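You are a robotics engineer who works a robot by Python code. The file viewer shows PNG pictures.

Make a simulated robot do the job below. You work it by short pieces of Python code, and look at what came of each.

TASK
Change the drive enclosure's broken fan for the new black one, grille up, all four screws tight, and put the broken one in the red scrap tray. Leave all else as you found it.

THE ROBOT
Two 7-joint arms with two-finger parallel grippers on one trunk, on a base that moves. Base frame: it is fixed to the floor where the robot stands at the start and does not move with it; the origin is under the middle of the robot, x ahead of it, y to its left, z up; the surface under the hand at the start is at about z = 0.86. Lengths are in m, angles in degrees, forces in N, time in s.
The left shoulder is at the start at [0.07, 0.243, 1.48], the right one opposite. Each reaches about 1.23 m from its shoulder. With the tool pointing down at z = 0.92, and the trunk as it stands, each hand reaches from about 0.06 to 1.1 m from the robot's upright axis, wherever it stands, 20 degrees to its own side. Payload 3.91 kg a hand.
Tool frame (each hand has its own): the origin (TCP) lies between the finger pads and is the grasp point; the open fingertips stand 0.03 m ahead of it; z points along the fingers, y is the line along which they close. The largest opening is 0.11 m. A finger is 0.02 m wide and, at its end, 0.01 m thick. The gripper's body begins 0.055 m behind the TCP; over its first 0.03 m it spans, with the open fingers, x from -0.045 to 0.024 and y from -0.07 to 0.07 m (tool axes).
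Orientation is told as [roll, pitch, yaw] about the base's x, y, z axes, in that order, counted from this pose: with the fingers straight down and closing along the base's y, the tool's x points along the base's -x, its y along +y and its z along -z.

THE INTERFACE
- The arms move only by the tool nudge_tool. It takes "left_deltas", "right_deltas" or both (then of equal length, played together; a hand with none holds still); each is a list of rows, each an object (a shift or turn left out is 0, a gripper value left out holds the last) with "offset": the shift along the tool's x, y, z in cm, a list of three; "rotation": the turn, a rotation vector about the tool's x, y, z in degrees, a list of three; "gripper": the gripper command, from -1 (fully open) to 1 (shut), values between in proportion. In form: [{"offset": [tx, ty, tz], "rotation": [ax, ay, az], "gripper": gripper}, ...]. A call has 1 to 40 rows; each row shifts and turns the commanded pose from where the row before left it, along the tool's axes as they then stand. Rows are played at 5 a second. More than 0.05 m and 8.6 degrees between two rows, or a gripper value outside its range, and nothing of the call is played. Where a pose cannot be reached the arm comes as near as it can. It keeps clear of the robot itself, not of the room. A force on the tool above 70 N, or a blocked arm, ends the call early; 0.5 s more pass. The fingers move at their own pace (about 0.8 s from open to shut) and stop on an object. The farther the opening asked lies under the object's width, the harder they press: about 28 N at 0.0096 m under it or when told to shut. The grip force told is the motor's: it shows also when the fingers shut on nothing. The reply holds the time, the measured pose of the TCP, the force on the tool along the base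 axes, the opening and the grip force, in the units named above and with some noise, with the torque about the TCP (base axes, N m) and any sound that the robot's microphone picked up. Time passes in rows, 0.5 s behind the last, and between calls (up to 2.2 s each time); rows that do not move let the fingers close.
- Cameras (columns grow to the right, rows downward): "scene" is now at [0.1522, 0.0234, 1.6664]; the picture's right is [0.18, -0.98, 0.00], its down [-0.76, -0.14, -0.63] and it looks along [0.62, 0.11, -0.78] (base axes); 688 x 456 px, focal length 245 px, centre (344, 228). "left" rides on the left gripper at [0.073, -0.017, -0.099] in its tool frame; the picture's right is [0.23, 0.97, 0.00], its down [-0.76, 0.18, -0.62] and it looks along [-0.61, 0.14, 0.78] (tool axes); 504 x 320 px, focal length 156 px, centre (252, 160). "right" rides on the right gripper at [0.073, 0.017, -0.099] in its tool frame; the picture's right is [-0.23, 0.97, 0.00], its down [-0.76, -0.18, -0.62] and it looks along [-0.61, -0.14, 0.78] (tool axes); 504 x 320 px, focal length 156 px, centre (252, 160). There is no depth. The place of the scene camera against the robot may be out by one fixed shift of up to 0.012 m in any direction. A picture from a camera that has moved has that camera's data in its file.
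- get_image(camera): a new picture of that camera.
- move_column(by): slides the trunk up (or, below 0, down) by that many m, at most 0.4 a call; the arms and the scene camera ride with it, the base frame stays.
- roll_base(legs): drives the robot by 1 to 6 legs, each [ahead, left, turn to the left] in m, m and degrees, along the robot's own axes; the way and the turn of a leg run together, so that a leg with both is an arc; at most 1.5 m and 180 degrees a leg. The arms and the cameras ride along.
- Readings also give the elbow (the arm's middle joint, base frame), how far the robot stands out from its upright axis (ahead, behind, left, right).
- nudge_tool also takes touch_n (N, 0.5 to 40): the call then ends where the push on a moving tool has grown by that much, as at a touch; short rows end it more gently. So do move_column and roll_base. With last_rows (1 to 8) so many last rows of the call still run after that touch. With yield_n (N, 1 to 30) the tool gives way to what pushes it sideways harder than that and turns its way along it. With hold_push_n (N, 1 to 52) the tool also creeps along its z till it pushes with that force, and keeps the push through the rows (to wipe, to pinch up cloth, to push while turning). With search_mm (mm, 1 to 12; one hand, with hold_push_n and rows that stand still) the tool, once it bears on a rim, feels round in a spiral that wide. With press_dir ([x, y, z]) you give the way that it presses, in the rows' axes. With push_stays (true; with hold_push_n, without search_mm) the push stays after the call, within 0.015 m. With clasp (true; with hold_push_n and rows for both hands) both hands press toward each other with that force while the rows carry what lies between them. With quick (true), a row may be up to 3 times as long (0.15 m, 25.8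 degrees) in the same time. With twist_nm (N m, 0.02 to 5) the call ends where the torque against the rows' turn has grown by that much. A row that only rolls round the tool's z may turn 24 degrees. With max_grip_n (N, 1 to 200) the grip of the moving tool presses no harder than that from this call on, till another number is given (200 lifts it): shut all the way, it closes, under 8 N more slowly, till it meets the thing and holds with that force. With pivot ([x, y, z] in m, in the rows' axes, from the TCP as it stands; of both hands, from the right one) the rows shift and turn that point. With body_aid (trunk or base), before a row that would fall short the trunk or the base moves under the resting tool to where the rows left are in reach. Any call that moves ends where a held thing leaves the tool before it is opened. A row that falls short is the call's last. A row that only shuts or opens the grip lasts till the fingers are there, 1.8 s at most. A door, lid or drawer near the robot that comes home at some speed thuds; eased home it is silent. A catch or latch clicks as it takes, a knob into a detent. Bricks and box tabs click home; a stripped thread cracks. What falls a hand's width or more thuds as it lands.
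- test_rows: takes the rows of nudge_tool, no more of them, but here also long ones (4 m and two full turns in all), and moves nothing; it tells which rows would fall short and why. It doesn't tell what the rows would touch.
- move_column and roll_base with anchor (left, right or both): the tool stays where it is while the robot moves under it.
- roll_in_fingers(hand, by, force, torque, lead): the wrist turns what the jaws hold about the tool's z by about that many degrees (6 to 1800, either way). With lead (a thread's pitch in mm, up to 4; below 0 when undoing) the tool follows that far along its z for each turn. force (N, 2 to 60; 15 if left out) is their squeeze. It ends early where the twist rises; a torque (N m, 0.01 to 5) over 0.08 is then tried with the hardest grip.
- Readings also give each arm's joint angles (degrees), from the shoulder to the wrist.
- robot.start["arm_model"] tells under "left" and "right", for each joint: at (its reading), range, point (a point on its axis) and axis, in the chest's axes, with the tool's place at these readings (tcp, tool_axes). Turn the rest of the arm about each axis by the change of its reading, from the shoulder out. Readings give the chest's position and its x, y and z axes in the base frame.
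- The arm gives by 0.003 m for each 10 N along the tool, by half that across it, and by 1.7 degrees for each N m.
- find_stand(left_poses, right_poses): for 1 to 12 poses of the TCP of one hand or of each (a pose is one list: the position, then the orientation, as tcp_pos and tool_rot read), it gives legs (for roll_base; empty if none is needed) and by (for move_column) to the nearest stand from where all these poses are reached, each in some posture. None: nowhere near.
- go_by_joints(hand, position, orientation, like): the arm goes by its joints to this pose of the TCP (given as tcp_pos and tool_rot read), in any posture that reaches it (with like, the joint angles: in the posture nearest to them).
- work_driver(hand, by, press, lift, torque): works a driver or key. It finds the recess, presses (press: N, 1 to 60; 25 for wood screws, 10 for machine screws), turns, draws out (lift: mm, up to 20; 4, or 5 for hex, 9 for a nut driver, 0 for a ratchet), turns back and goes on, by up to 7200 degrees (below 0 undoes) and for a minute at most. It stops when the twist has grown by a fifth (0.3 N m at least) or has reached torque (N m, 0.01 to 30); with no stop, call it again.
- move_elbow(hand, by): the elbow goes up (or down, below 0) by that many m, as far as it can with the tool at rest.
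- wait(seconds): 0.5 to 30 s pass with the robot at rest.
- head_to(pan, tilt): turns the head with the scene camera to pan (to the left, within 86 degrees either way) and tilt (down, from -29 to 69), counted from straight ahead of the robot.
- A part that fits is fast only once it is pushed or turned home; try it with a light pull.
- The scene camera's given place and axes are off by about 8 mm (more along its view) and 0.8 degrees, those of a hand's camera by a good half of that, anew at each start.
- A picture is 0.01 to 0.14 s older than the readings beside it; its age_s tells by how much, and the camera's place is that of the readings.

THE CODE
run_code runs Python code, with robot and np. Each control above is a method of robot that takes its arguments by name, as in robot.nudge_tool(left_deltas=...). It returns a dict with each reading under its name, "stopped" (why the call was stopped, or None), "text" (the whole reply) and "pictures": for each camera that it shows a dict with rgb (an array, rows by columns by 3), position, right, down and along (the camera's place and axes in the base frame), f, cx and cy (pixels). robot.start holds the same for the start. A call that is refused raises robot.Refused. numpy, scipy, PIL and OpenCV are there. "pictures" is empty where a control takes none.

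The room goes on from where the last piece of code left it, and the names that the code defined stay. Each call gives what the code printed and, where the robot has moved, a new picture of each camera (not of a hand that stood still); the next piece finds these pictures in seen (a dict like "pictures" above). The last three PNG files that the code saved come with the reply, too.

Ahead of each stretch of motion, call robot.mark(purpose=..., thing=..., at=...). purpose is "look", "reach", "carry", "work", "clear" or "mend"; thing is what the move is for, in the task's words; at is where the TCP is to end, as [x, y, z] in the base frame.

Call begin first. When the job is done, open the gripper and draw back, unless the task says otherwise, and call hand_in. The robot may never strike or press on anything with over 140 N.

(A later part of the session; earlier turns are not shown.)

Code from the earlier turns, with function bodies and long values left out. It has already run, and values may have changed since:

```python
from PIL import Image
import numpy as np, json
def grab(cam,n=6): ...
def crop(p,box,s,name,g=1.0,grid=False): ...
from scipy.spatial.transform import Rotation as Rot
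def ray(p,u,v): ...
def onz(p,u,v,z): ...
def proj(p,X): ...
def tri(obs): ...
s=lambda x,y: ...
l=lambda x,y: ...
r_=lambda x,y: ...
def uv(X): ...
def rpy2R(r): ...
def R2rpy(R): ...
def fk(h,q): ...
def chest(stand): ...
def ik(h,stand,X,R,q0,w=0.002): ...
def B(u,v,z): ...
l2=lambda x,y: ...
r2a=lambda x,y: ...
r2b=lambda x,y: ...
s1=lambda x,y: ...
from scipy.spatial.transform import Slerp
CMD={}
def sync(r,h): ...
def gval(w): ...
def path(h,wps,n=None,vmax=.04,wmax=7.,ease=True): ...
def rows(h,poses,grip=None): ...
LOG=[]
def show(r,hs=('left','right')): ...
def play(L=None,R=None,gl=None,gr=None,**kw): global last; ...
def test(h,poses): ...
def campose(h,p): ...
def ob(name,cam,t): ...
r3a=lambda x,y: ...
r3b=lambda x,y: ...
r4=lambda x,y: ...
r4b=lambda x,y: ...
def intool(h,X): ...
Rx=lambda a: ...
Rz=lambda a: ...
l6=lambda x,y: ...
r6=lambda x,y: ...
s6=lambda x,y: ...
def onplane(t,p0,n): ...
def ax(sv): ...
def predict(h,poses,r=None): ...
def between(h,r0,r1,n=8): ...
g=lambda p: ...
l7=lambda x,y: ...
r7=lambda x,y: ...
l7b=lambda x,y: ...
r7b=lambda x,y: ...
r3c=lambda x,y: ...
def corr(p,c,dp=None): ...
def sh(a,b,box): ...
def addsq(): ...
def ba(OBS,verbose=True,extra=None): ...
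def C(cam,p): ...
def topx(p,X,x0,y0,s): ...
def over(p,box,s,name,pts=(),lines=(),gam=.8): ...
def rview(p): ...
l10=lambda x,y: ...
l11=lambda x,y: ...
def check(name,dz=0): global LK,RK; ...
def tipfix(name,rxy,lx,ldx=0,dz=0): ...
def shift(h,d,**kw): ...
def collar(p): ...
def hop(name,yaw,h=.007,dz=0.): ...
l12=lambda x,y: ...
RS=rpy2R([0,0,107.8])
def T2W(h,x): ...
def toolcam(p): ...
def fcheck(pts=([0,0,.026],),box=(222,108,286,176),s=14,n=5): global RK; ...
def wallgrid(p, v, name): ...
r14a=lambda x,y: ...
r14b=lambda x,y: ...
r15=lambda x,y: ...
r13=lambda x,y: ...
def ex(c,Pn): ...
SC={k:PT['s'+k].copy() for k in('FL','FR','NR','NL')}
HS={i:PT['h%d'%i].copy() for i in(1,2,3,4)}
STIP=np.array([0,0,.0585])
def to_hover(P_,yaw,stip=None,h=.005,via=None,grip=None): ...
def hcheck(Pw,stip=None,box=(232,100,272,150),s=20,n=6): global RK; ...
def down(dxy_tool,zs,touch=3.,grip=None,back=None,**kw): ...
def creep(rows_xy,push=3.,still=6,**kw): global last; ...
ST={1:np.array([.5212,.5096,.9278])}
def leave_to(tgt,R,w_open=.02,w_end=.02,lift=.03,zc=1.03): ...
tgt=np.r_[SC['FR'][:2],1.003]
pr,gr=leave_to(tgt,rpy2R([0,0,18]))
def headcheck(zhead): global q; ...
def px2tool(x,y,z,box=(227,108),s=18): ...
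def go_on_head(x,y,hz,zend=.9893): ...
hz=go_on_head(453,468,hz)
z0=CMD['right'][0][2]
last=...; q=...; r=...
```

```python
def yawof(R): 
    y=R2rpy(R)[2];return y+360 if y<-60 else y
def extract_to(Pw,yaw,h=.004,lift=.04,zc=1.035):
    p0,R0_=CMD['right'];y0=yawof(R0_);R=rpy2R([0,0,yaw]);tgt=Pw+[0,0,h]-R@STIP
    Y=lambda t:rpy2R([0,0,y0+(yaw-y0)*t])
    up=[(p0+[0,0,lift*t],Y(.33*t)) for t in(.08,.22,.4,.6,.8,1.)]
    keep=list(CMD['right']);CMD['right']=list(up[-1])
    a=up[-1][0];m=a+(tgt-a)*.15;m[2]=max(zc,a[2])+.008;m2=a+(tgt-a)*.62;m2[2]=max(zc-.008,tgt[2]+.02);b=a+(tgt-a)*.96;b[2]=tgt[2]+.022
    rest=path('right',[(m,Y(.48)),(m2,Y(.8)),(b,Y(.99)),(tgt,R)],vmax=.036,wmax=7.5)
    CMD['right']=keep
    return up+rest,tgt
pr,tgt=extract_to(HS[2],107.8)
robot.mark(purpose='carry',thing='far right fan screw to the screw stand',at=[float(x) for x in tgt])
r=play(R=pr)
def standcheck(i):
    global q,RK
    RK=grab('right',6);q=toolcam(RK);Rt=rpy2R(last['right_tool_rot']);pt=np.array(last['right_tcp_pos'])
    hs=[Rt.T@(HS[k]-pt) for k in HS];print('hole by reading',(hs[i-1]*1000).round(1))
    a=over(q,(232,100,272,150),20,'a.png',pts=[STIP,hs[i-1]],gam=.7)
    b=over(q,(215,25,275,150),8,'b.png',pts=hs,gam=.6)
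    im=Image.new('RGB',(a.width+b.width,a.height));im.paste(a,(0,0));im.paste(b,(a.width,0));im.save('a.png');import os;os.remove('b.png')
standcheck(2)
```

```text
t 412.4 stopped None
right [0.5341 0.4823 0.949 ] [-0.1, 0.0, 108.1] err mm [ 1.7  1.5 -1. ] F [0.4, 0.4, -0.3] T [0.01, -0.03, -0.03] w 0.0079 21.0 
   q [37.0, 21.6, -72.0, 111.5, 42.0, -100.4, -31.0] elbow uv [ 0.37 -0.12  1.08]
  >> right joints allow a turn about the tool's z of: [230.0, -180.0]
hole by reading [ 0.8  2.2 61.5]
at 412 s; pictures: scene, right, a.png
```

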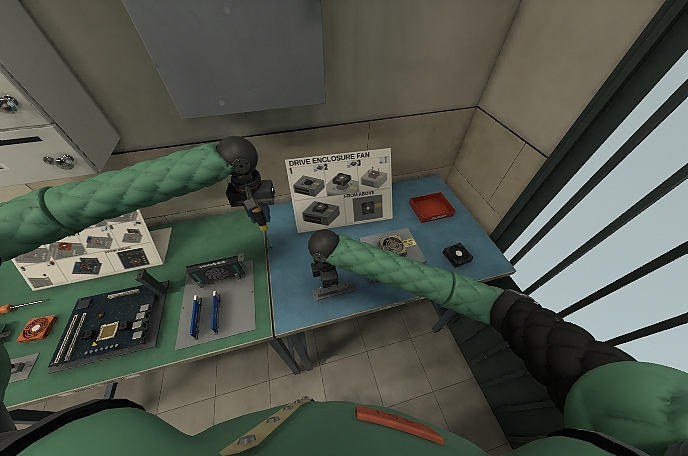

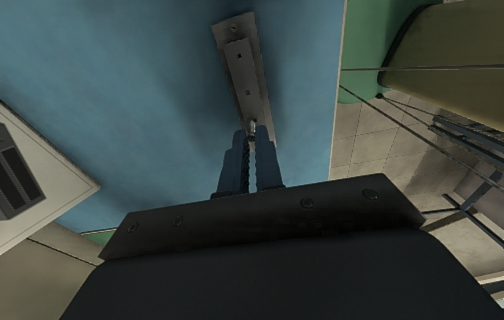

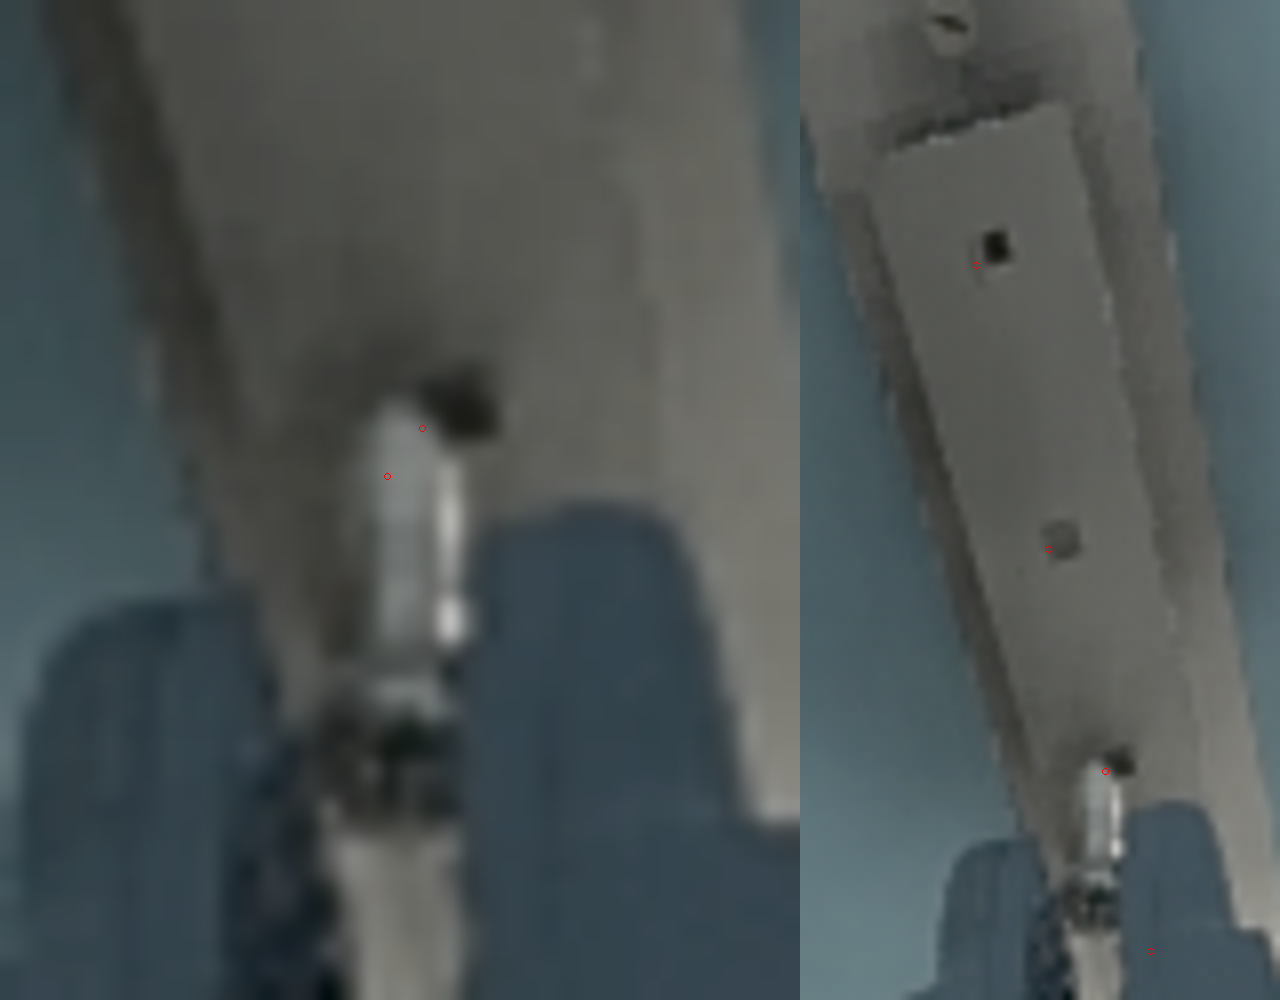

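```python
bx=dict(box=(232,100),s=20)
hole=px2tool(457,408,.0615,**bx);tp=px2tool(398,434,.059,**bx);e=hole-tp;print(hole,tp,e)
sync(last,'right')
r=shift('right',CMD['right'][1]@np.array([e[0],e[1],.001]))
standcheck(2)
```

```text
[0.0016 0.0043 0.0615] [0.002  0.0011 0.059 ] [-0.0004  0.0032  0.0025]
t 413.2 stopped None
right [0.5311 0.4823 0.9478] [0.0, 0.0, 107.7] err mm [ 0.2  0.6 -0.2] F [-0.1, 0.4, -0.6] T [0.01, 0.0, -0.01] w 0.0079 21.2 
   q [36.7, 21.7, -72.0, 111.7, 41.8, -100.5, -30.4] elbow uv [ 0.37 -0.12  1.07]
  >> right joints allow a turn about the tool's z of: [230.0, -170.0]
hole by reading [ 1.8 -0.8 60.3]
at 413 s; pictures: scene, a.png
```

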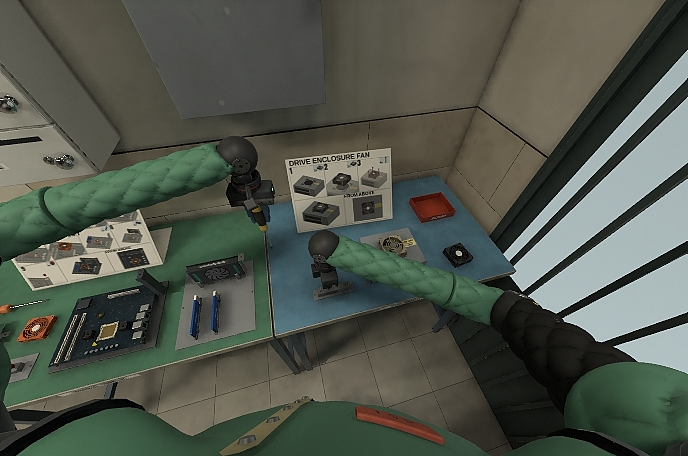

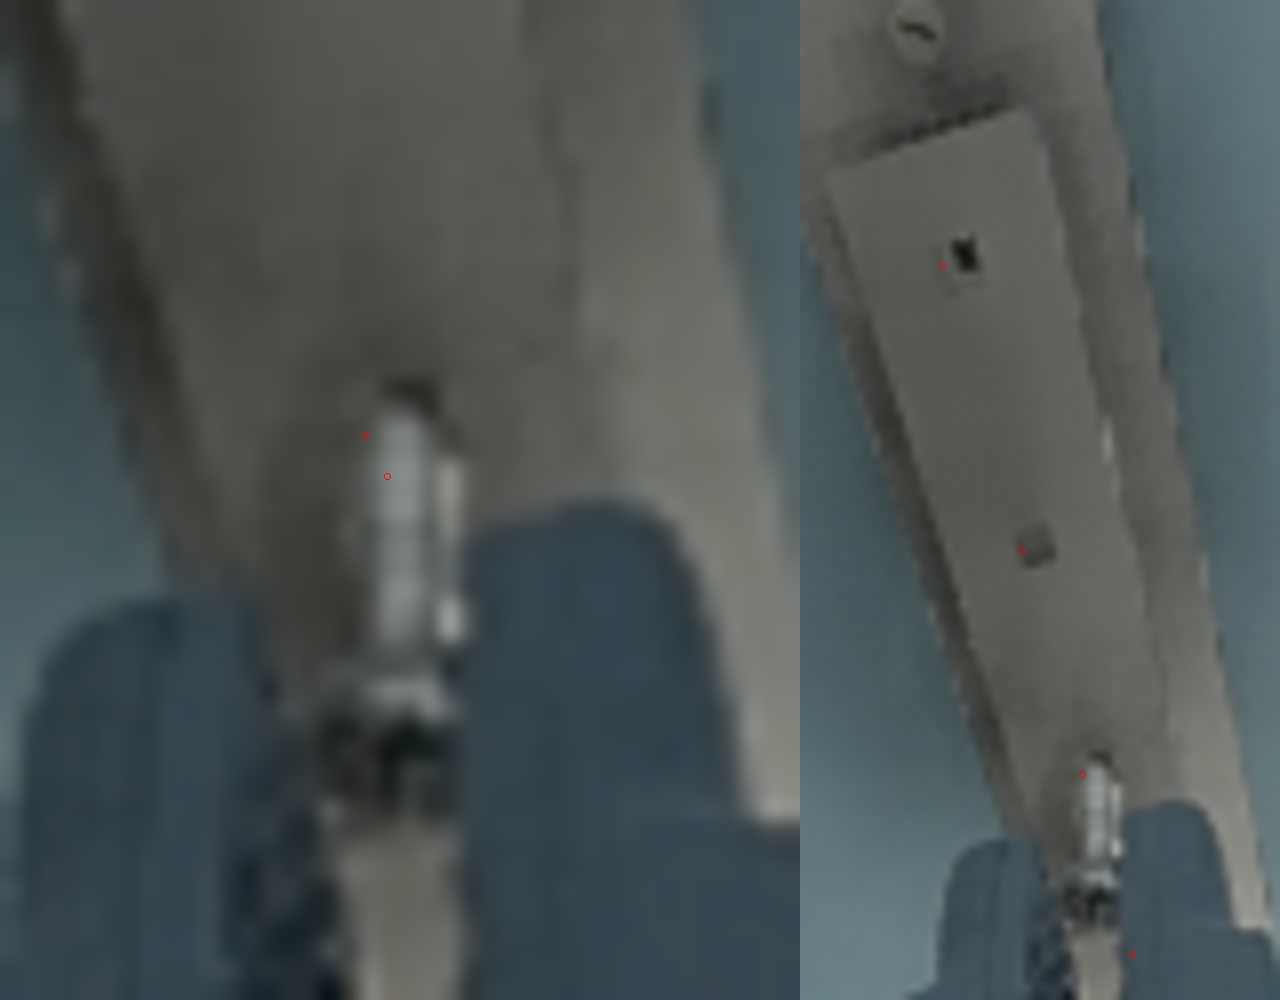

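```python
r=creep([(.0003,.0003)],push=3.,still=14)
q=fcheck()
```

```text
t 416.4 stopped None
right [0.5306 0.4817 0.947 ] [0.0, 0.0, 107.7] err mm [-0.3  0.  -1. ] F [0.0, 0.0, 3.0] T [0.01, 0.04, -0.01] w 0.0079 21.3 
   q [36.7, 21.7, -72.0, 111.7, 41.7, -100.4, -30.5] elbow uv [ 0.37 -0.12  1.08]
  >> right joints allow a turn about the tool's z of: [230.0, -170.0]
at 416 s; pictures: scene, a.png
```

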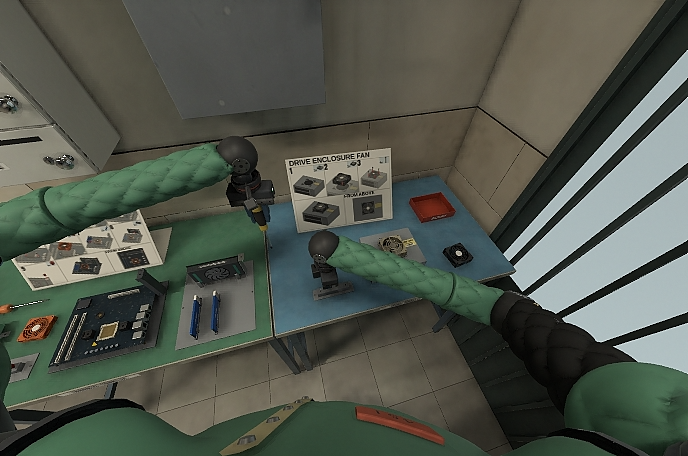

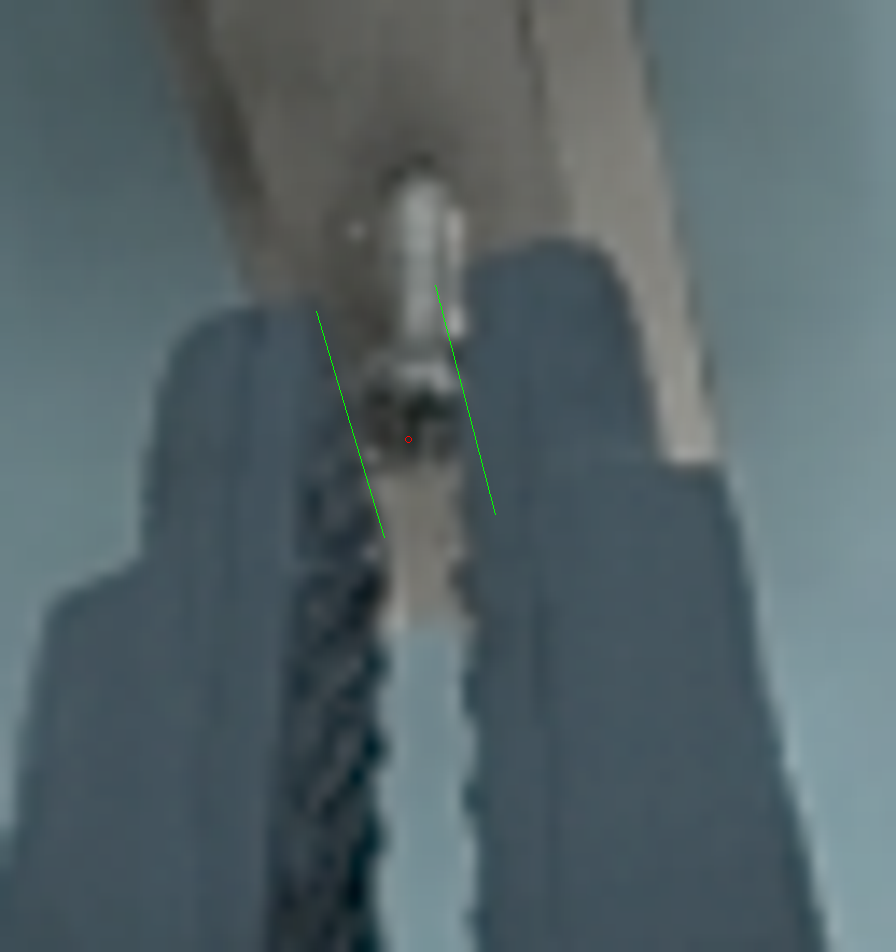

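```python
r=creep([(.0003,.00005)]*4,push=3.,still=14)
q=fcheck()
```

```text
t 420.2 stopped None
right [0.5298 0.4808 0.949 ] [-0.1, 0.0, 107.7] err mm [-0.8 -0.9  2. ] F [-0.4, 0.4, 1.9] T [0.01, -0.02, -0.02] w 0.0079 21.3 
   q [36.6, 21.8, -72.0, 111.8, 41.7, -100.3, -30.5] elbow uv [ 0.37 -0.12  1.08]
  >> right joints allow a turn about the tool's z of: [230.0, -170.0]
at 420 s; pictures: scene, a.png
```

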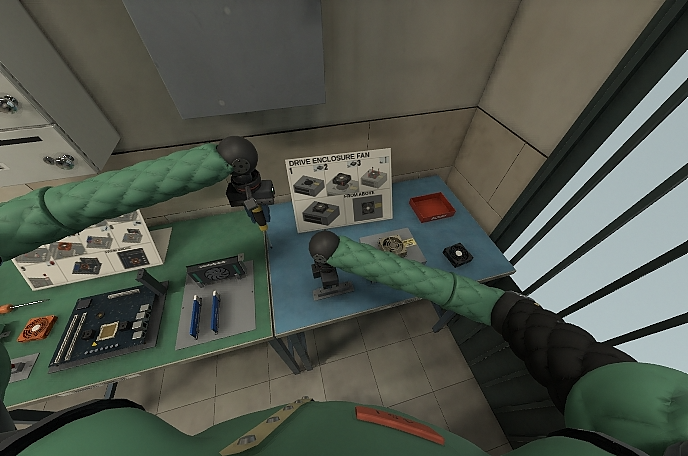

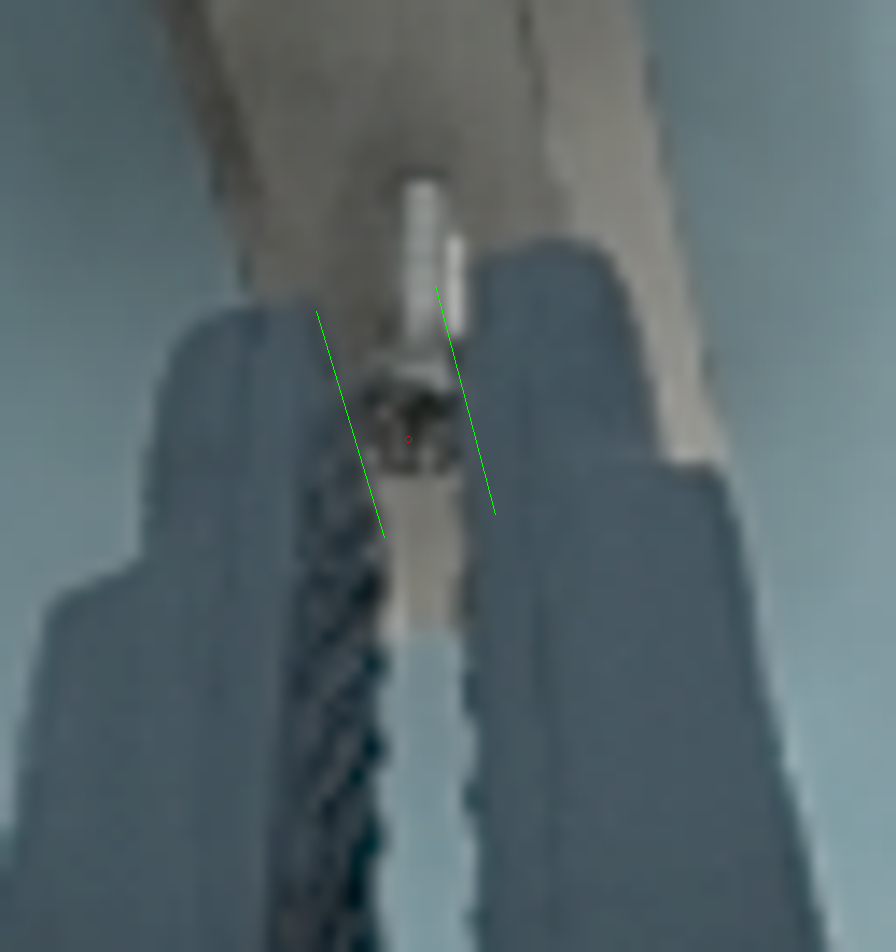

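```python
standcheck(2)
```

```text
hole by reading [ 0.7 -2.4 61.5]
at 420 s; pictures: a.png
```

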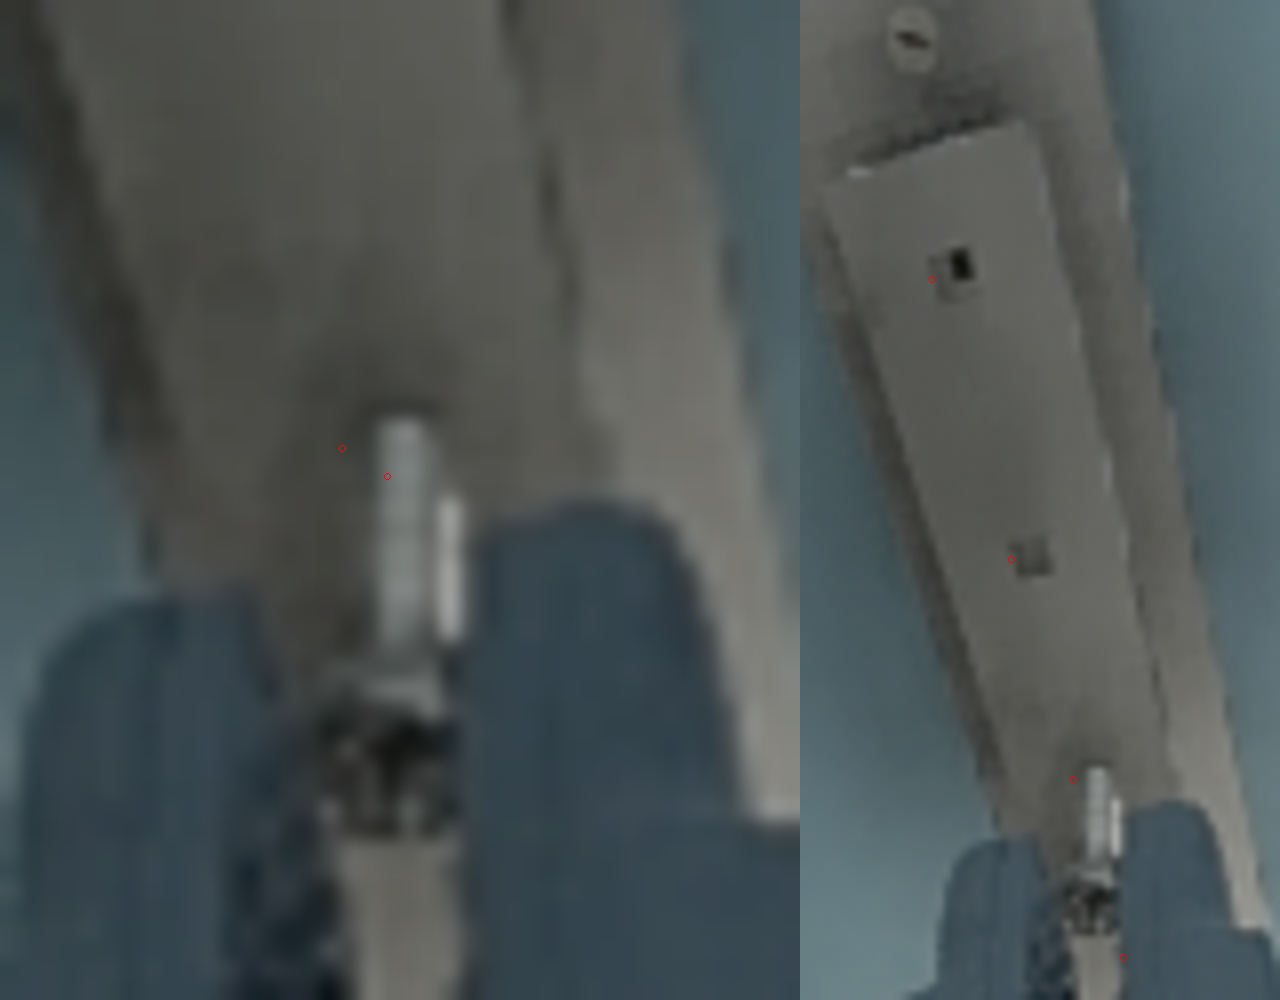

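```python
def wiggle(dx,dy,rad=.0005,n=8,lead=3):
    pts=[np.array([dx,dy])*t for t in np.linspace(0,1,lead+1)]
    if rad>0:
        pts+=[np.array([dx,dy])+rad*np.array([np.cos(a),np.sin(a)]) for a in np.linspace(0,2*np.pi,n,endpoint=False)]+[np.array([dx,dy])]
    return [tuple(d) for d in np.diff(pts,axis=0)]
r=creep(wiggle(.0003,-.0009,.0004,6),push=2.5,still=10)
standcheck(2)
```

```text
t 424.4 stopped None
right [0.5311 0.4801 0.9315] [0.0, -0.1, 107.7] err mm [  1.3  -0.7 -17.5] F [-0.9, 1.2, 0.3] T [0.03, 0.01, 0.01] w 0.0079 21.6 
   q [36.1, 21.9, -72.5, 110.5, 41.0, -98.9, -31.1] elbow uv [ 0.36 -0.12  1.07]
  >> right joints allow a turn about the tool's z of: [180.0, -180.0]
hole by reading [-0.2 -1.4 44. ]
at 424 s; pictures: scene, right, a.png
```

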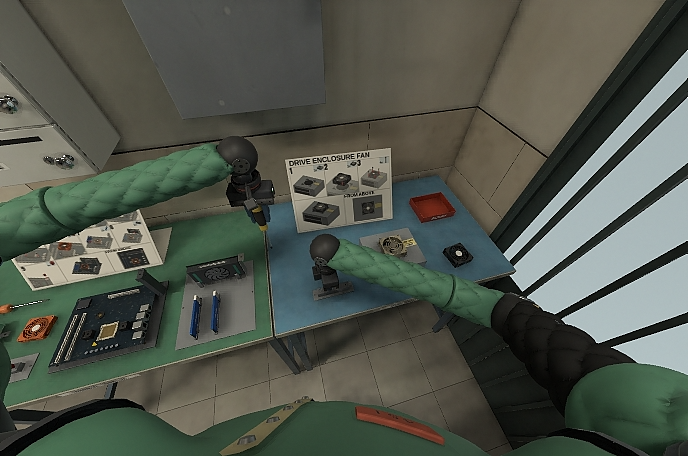

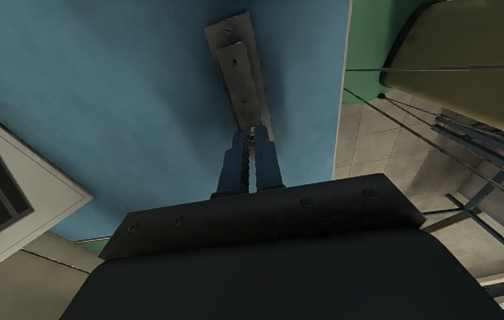

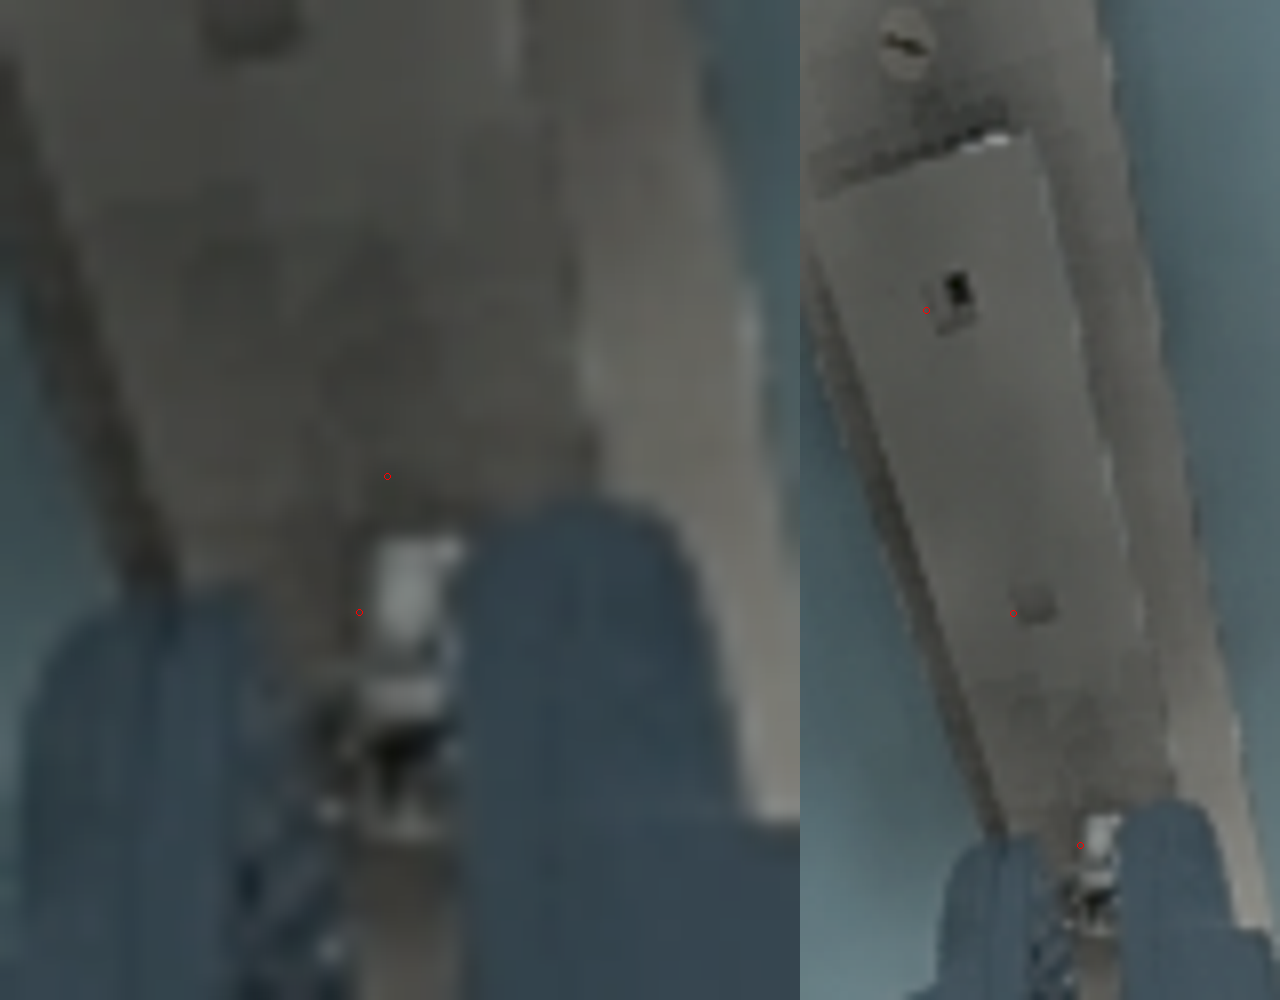

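```python
ST[2]=np.array([.5311,.4801,.929])
tgt=np.r_[SC['NL'][:2],1.002]
pr,gr=leave_to(tgt,RS,zc=1.015)
robot.mark(purpose='reach',thing='near left fan screw',at=[float(x) for x in tgt])
r=play(R=pr,gr=gr)
hz=headcheck(.9624+.0013)
```

```text
t 427.2 stopped None
right [0.6334 0.2822 1.0015] [-0.1, 0.0, 107.6] err mm [ 1.1 -1.4 -0.5] F [-0.5, -0.8, 0.5] T [-0.02, 0.0, -0.01] w 0.0196 0.1 
   q [40.3, 39.1, -62.3, 113.6, 52.7, -96.5, -44.9] elbow uv [ 0.31 -0.25  1.16]
  >> right joints allow a turn about the tool's z of: [240.0, -140.0]
at 427 s; pictures: scene, right, a.png
```

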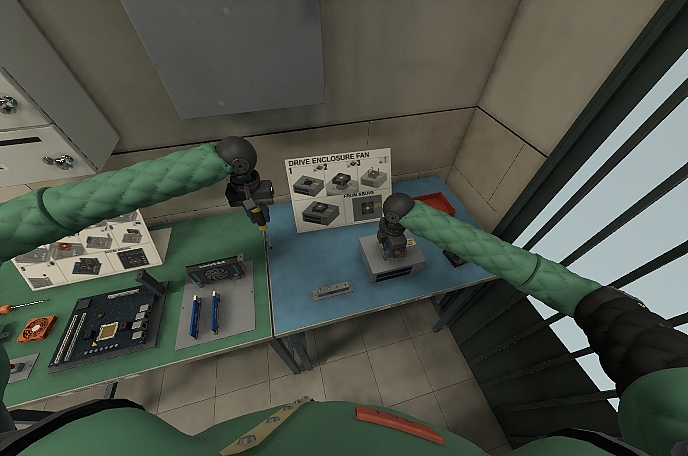

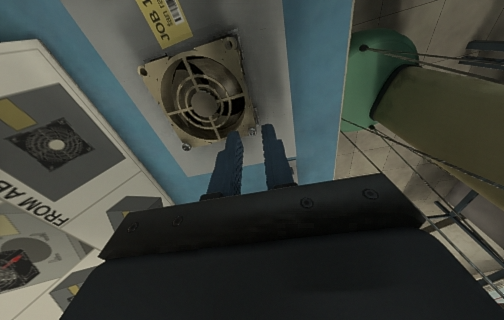

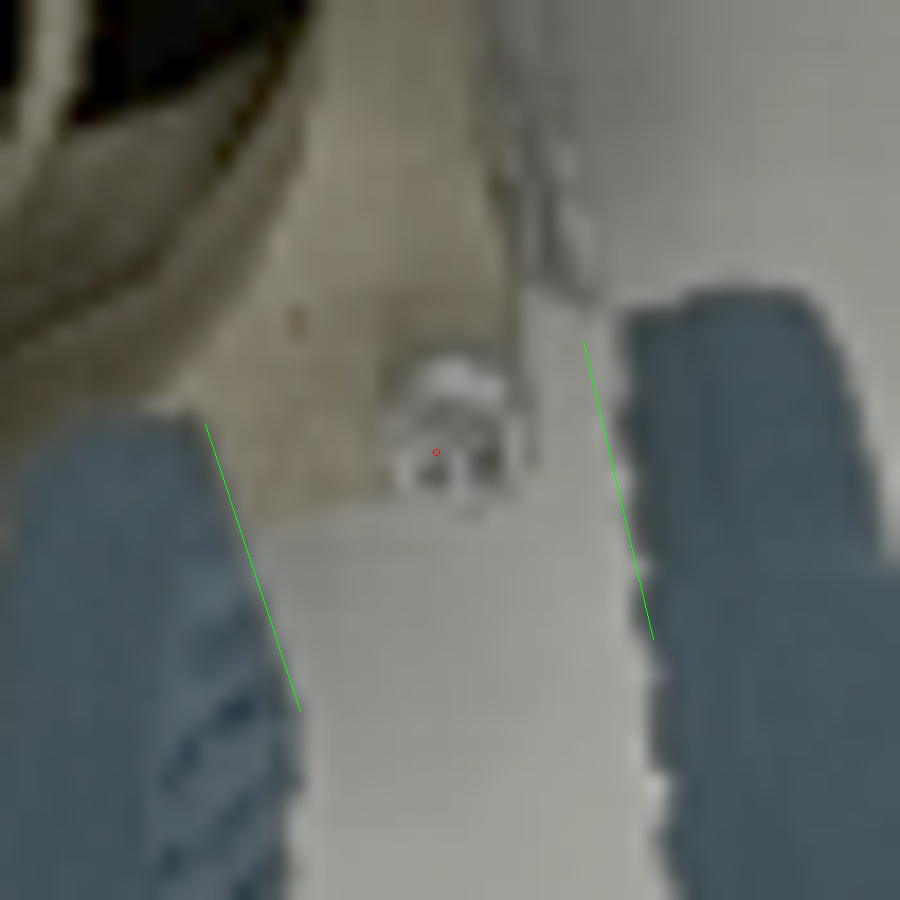

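```python
def onto_head(x,y,hz):
    sync(last,'right')
    e=px2tool(x,y,hz)-[.0002,.0005,0];print('offset mm',(e*1000).round(1))
    z0=CMD['right'][0][2]
    zs=list(np.linspace(z0,.9925,4)[1:])+list(np.arange(.9918,.9855,-.0007))
    return down(e[:2],zs,touch=2.,grip=gval(.016),back=.0008)
def unroll(name):
    global last,q
    robot.mark(purpose='work',thing=name,at=[float(x) for x in CMD['right'][0]])
    r=robot.roll_in_fingers(hand='right',by=-1800,force=15,lead=-0.7);last=r;LOG.append(r)
    show(r,['right']);sync(r,'right');q=fcheck();return r
r=onto_head(456,450,hz)
if 'touch' in r['text'] and r['right_tcp_pos'][2]<.9915: r=unroll('near left fan screw')
```

```text
offset mm [-0.3  0.6 37.8]
t 430.0 stopped None
right [0.6313 0.2836 0.9899] [-0.1, 0.0, 107.6] err mm [-1.4  1.3  2.9] F [0.0, 0.1, 0.1] T [-0.03, 0.03, 0.01] w 0.0155 0.1 
   q [39.8, 39.0, -62.7, 112.9, 52.1, -95.7, -45.2] elbow uv [ 0.3  -0.25  1.15]
  >> right joints allow a turn about the tool's z of: [240.0, -140.0]
  >> a touch in row 10; it went on from row 13
t 495.9 stopped it has come off its thread and is still held
right [0.6318 0.2819 0.9998] [0.2, -0.5, -131.4] err mm [-0.9 -0.4  9.9] F [0.3, 0.5, -0.1] T [-0.02, 0.02, 0.03] w 0.0079 20.9 
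   q [57.2, 42.9, -83.6, 113.3, 61.4, -84.9, -158.1] elbow uv [ 0.35 -0.29  1.26]
  >> fingers rolled: -1020.0
  >> strokes: 7
  >> stopped: it has come off its thread and is still held
at 496 s; pictures: scene, right, a.png
```

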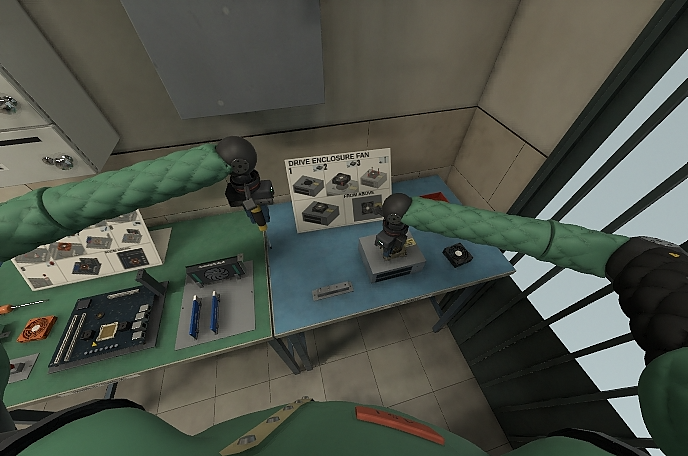

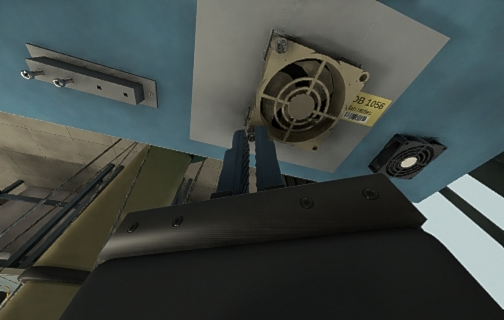

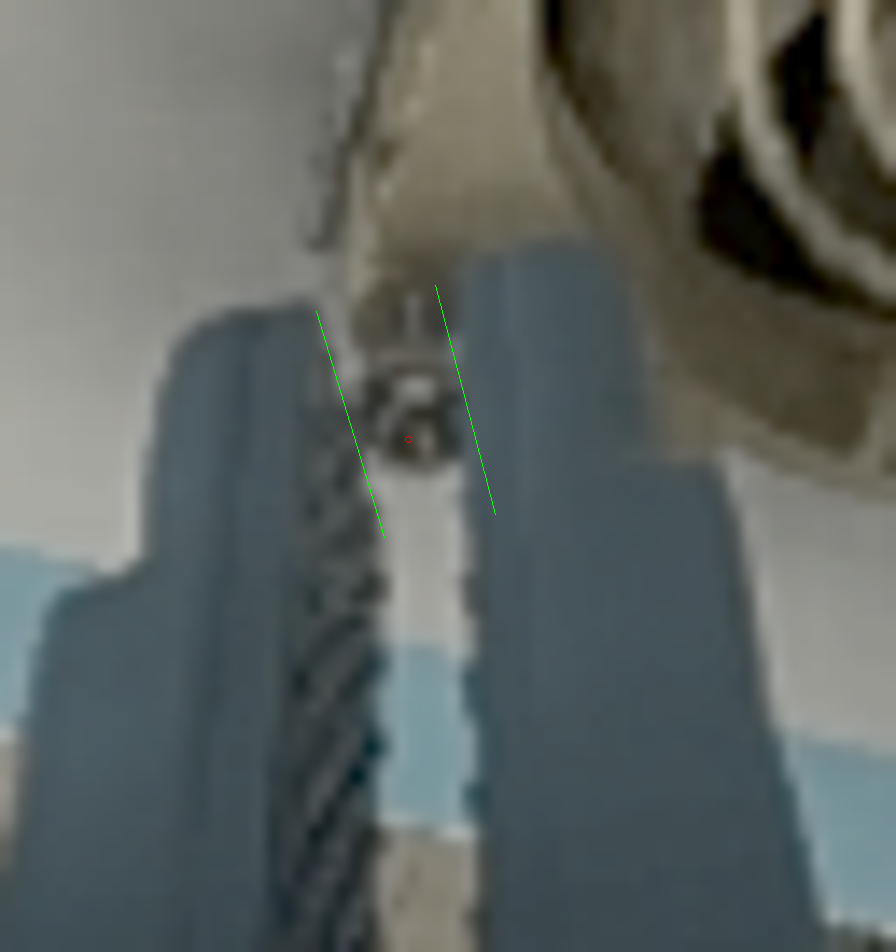

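```python
STIP=np.array([0,0,.0598]);OFF=np.array([-.0017,-.0003,0])
pr,tgt=extract_to(HS[3]+OFF,107.8,h=.003,zc=1.03)
robot.mark(purpose='carry',thing='near left fan screw to the screw stand',at=[float(x) for x in tgt])
r=play(R=pr)
standcheck(3)
```

```text
t 500.3 stopped None
right [0.54   0.4523 0.9505] [0.0, -0.1, 108.2] err mm [0.  0.2 0.2] F [-0.1, 0.3, 0.5] T [-0.02, 0.01, 0.02] w 0.0079 20.7 
   q [38.0, 24.9, -72.4, 112.8, 43.6, -98.7, -31.7] elbow uv [ 0.36 -0.15  1.09]
  >> right joints allow a turn about the tool's z of: [230.0, -170.0]
hole by reading [ 0.6 -1.6 63. ]
at 500 s; pictures: scene, right, a.png
```

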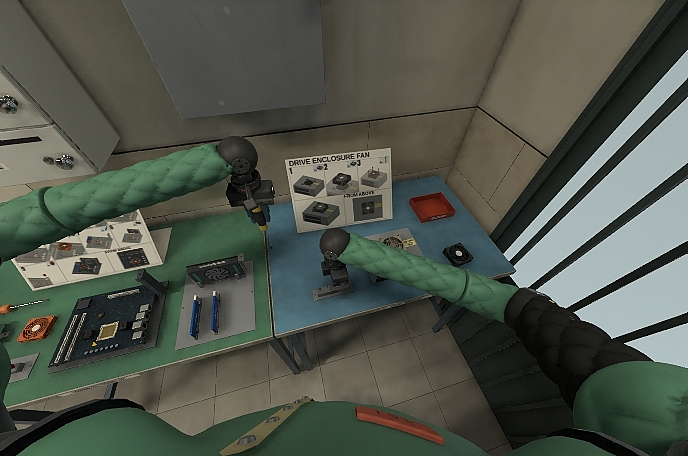

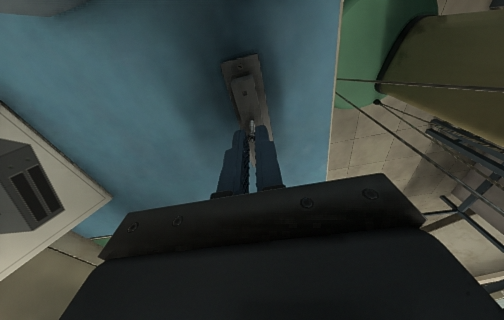

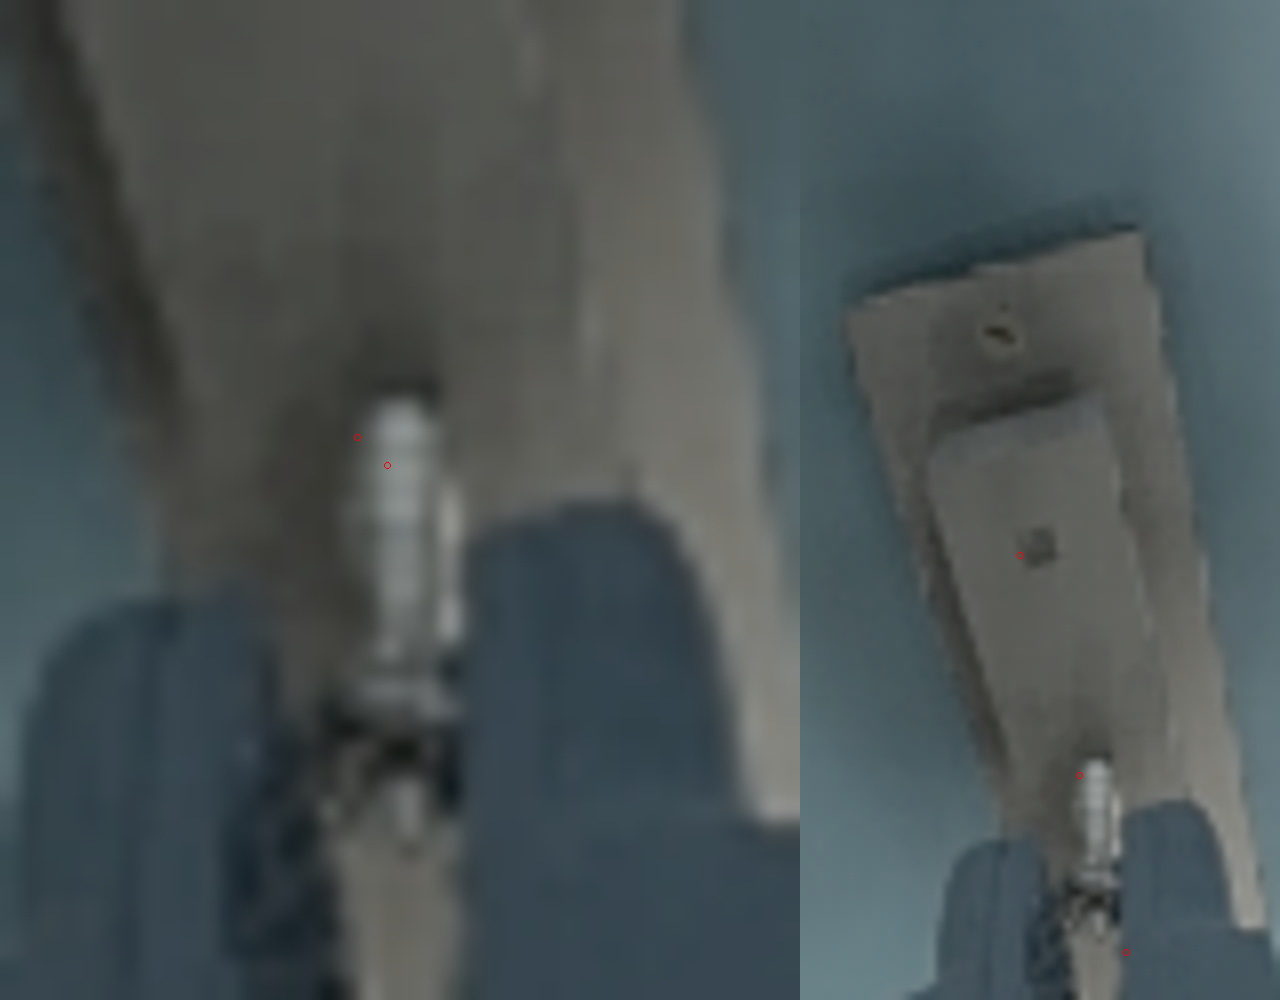

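```python
r=creep(wiggle(-.0006,-.0003,0,lead=1)+[(0,0)]*3+wiggle(0,0,.0005,6,lead=1)[1:],push=2.5,still=9)
standcheck(3)
```

```text
t 504.6 stopped None
right [0.5408 0.4525 0.9345] [0.0, 0.0, 107.7] err mm [  0.8   0.4 -15.8] F [-0.4, -0.7, 0.2] T [0.06, 0.02, 0.02] w 0.0079 21.1 
   q [37.3, 24.8, -72.8, 111.5, 42.8, -97.5, -31.8] elbow uv [ 0.36 -0.14  1.09]
  >> right joints allow a turn about the tool's z of: [200.0, -170.0]
hole by reading [ 0.4 -0.8 47. ]
at 505 s; pictures: scene, right, a.png
```

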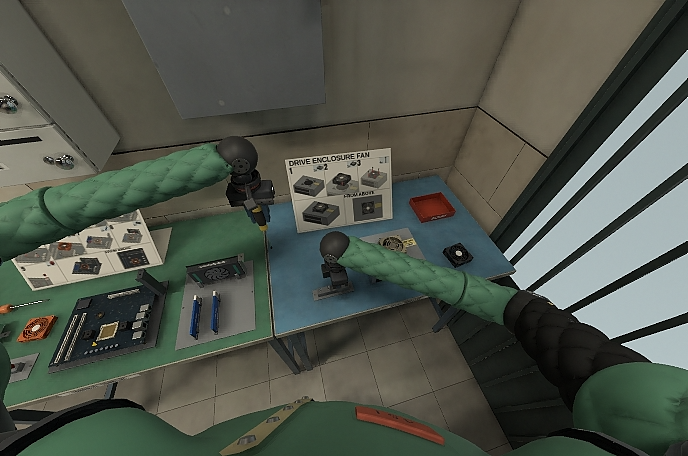

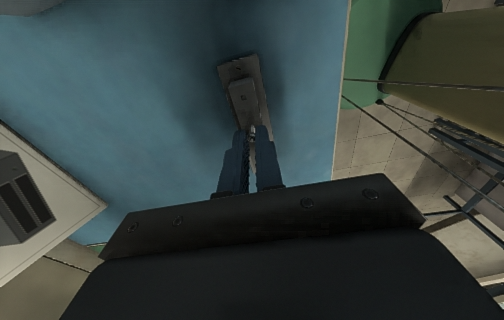

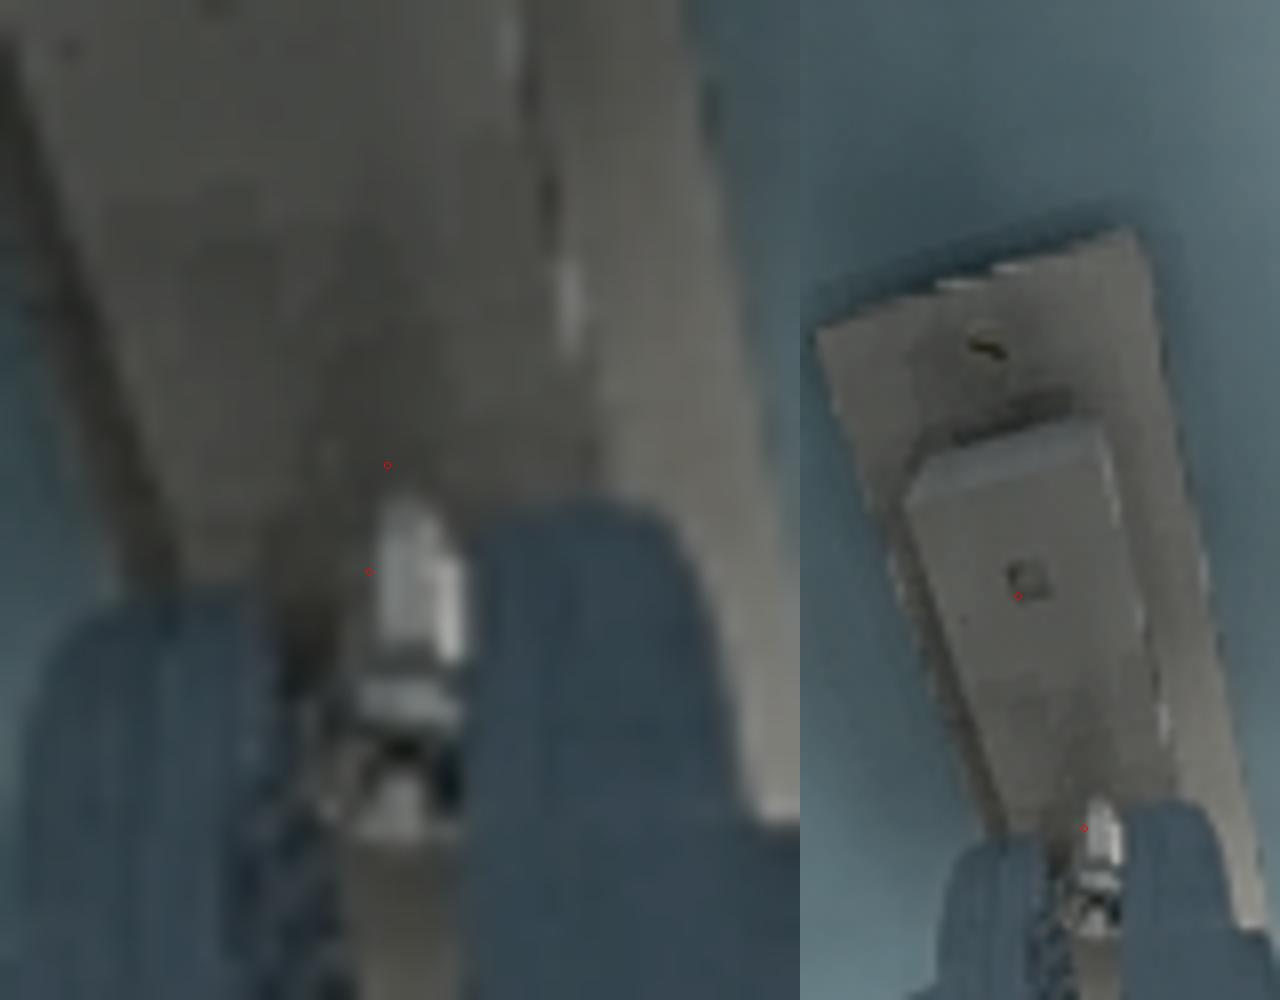

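```python
ST[3]=np.array([.5408,.4525,.929])
def settle_and_leave(dz,tgt,R,**kw):
    p0,R0_=CMD['right'];pre=[(p0-[0,0,dz*.6],R0_),(p0-[0,0,dz],R0_)]
    CMD['right']=[pre[-1][0],R0_];pr,gr=leave_to(tgt,R,**kw);CMD['right']=[p0,R0_]
    return pre+pr,[None,None]+gr
tgt=np.r_[SC['FL'][:2],1.002]
pr,gr=settle_and_leave(.004,tgt,RS,zc=1.015)
robot.mark(purpose='reach',thing='far left fan screw',at=[float(x) for x in tgt])
r=play(R=pr,gr=gr)
hz=headcheck(.9624+.002)
```

```text
t 507.9 stopped None
right [0.7011 0.3064 1.0011] [0.1, 0.0, 107.7] err mm [ 1.   0.5 -0.9] F [0.0, -0.6, 0.6] T [0.01, 0.0, -0.01] w 0.02 0.2 
   q [45.1, 34.3, -63.6, 104.4, 54.4, -95.7, -48.1] elbow uv [ 0.36 -0.23  1.17]
  >> right joints allow a turn about the tool's z of: [240.0, -130.0]
at 508 s; pictures: scene, right, a.png
```

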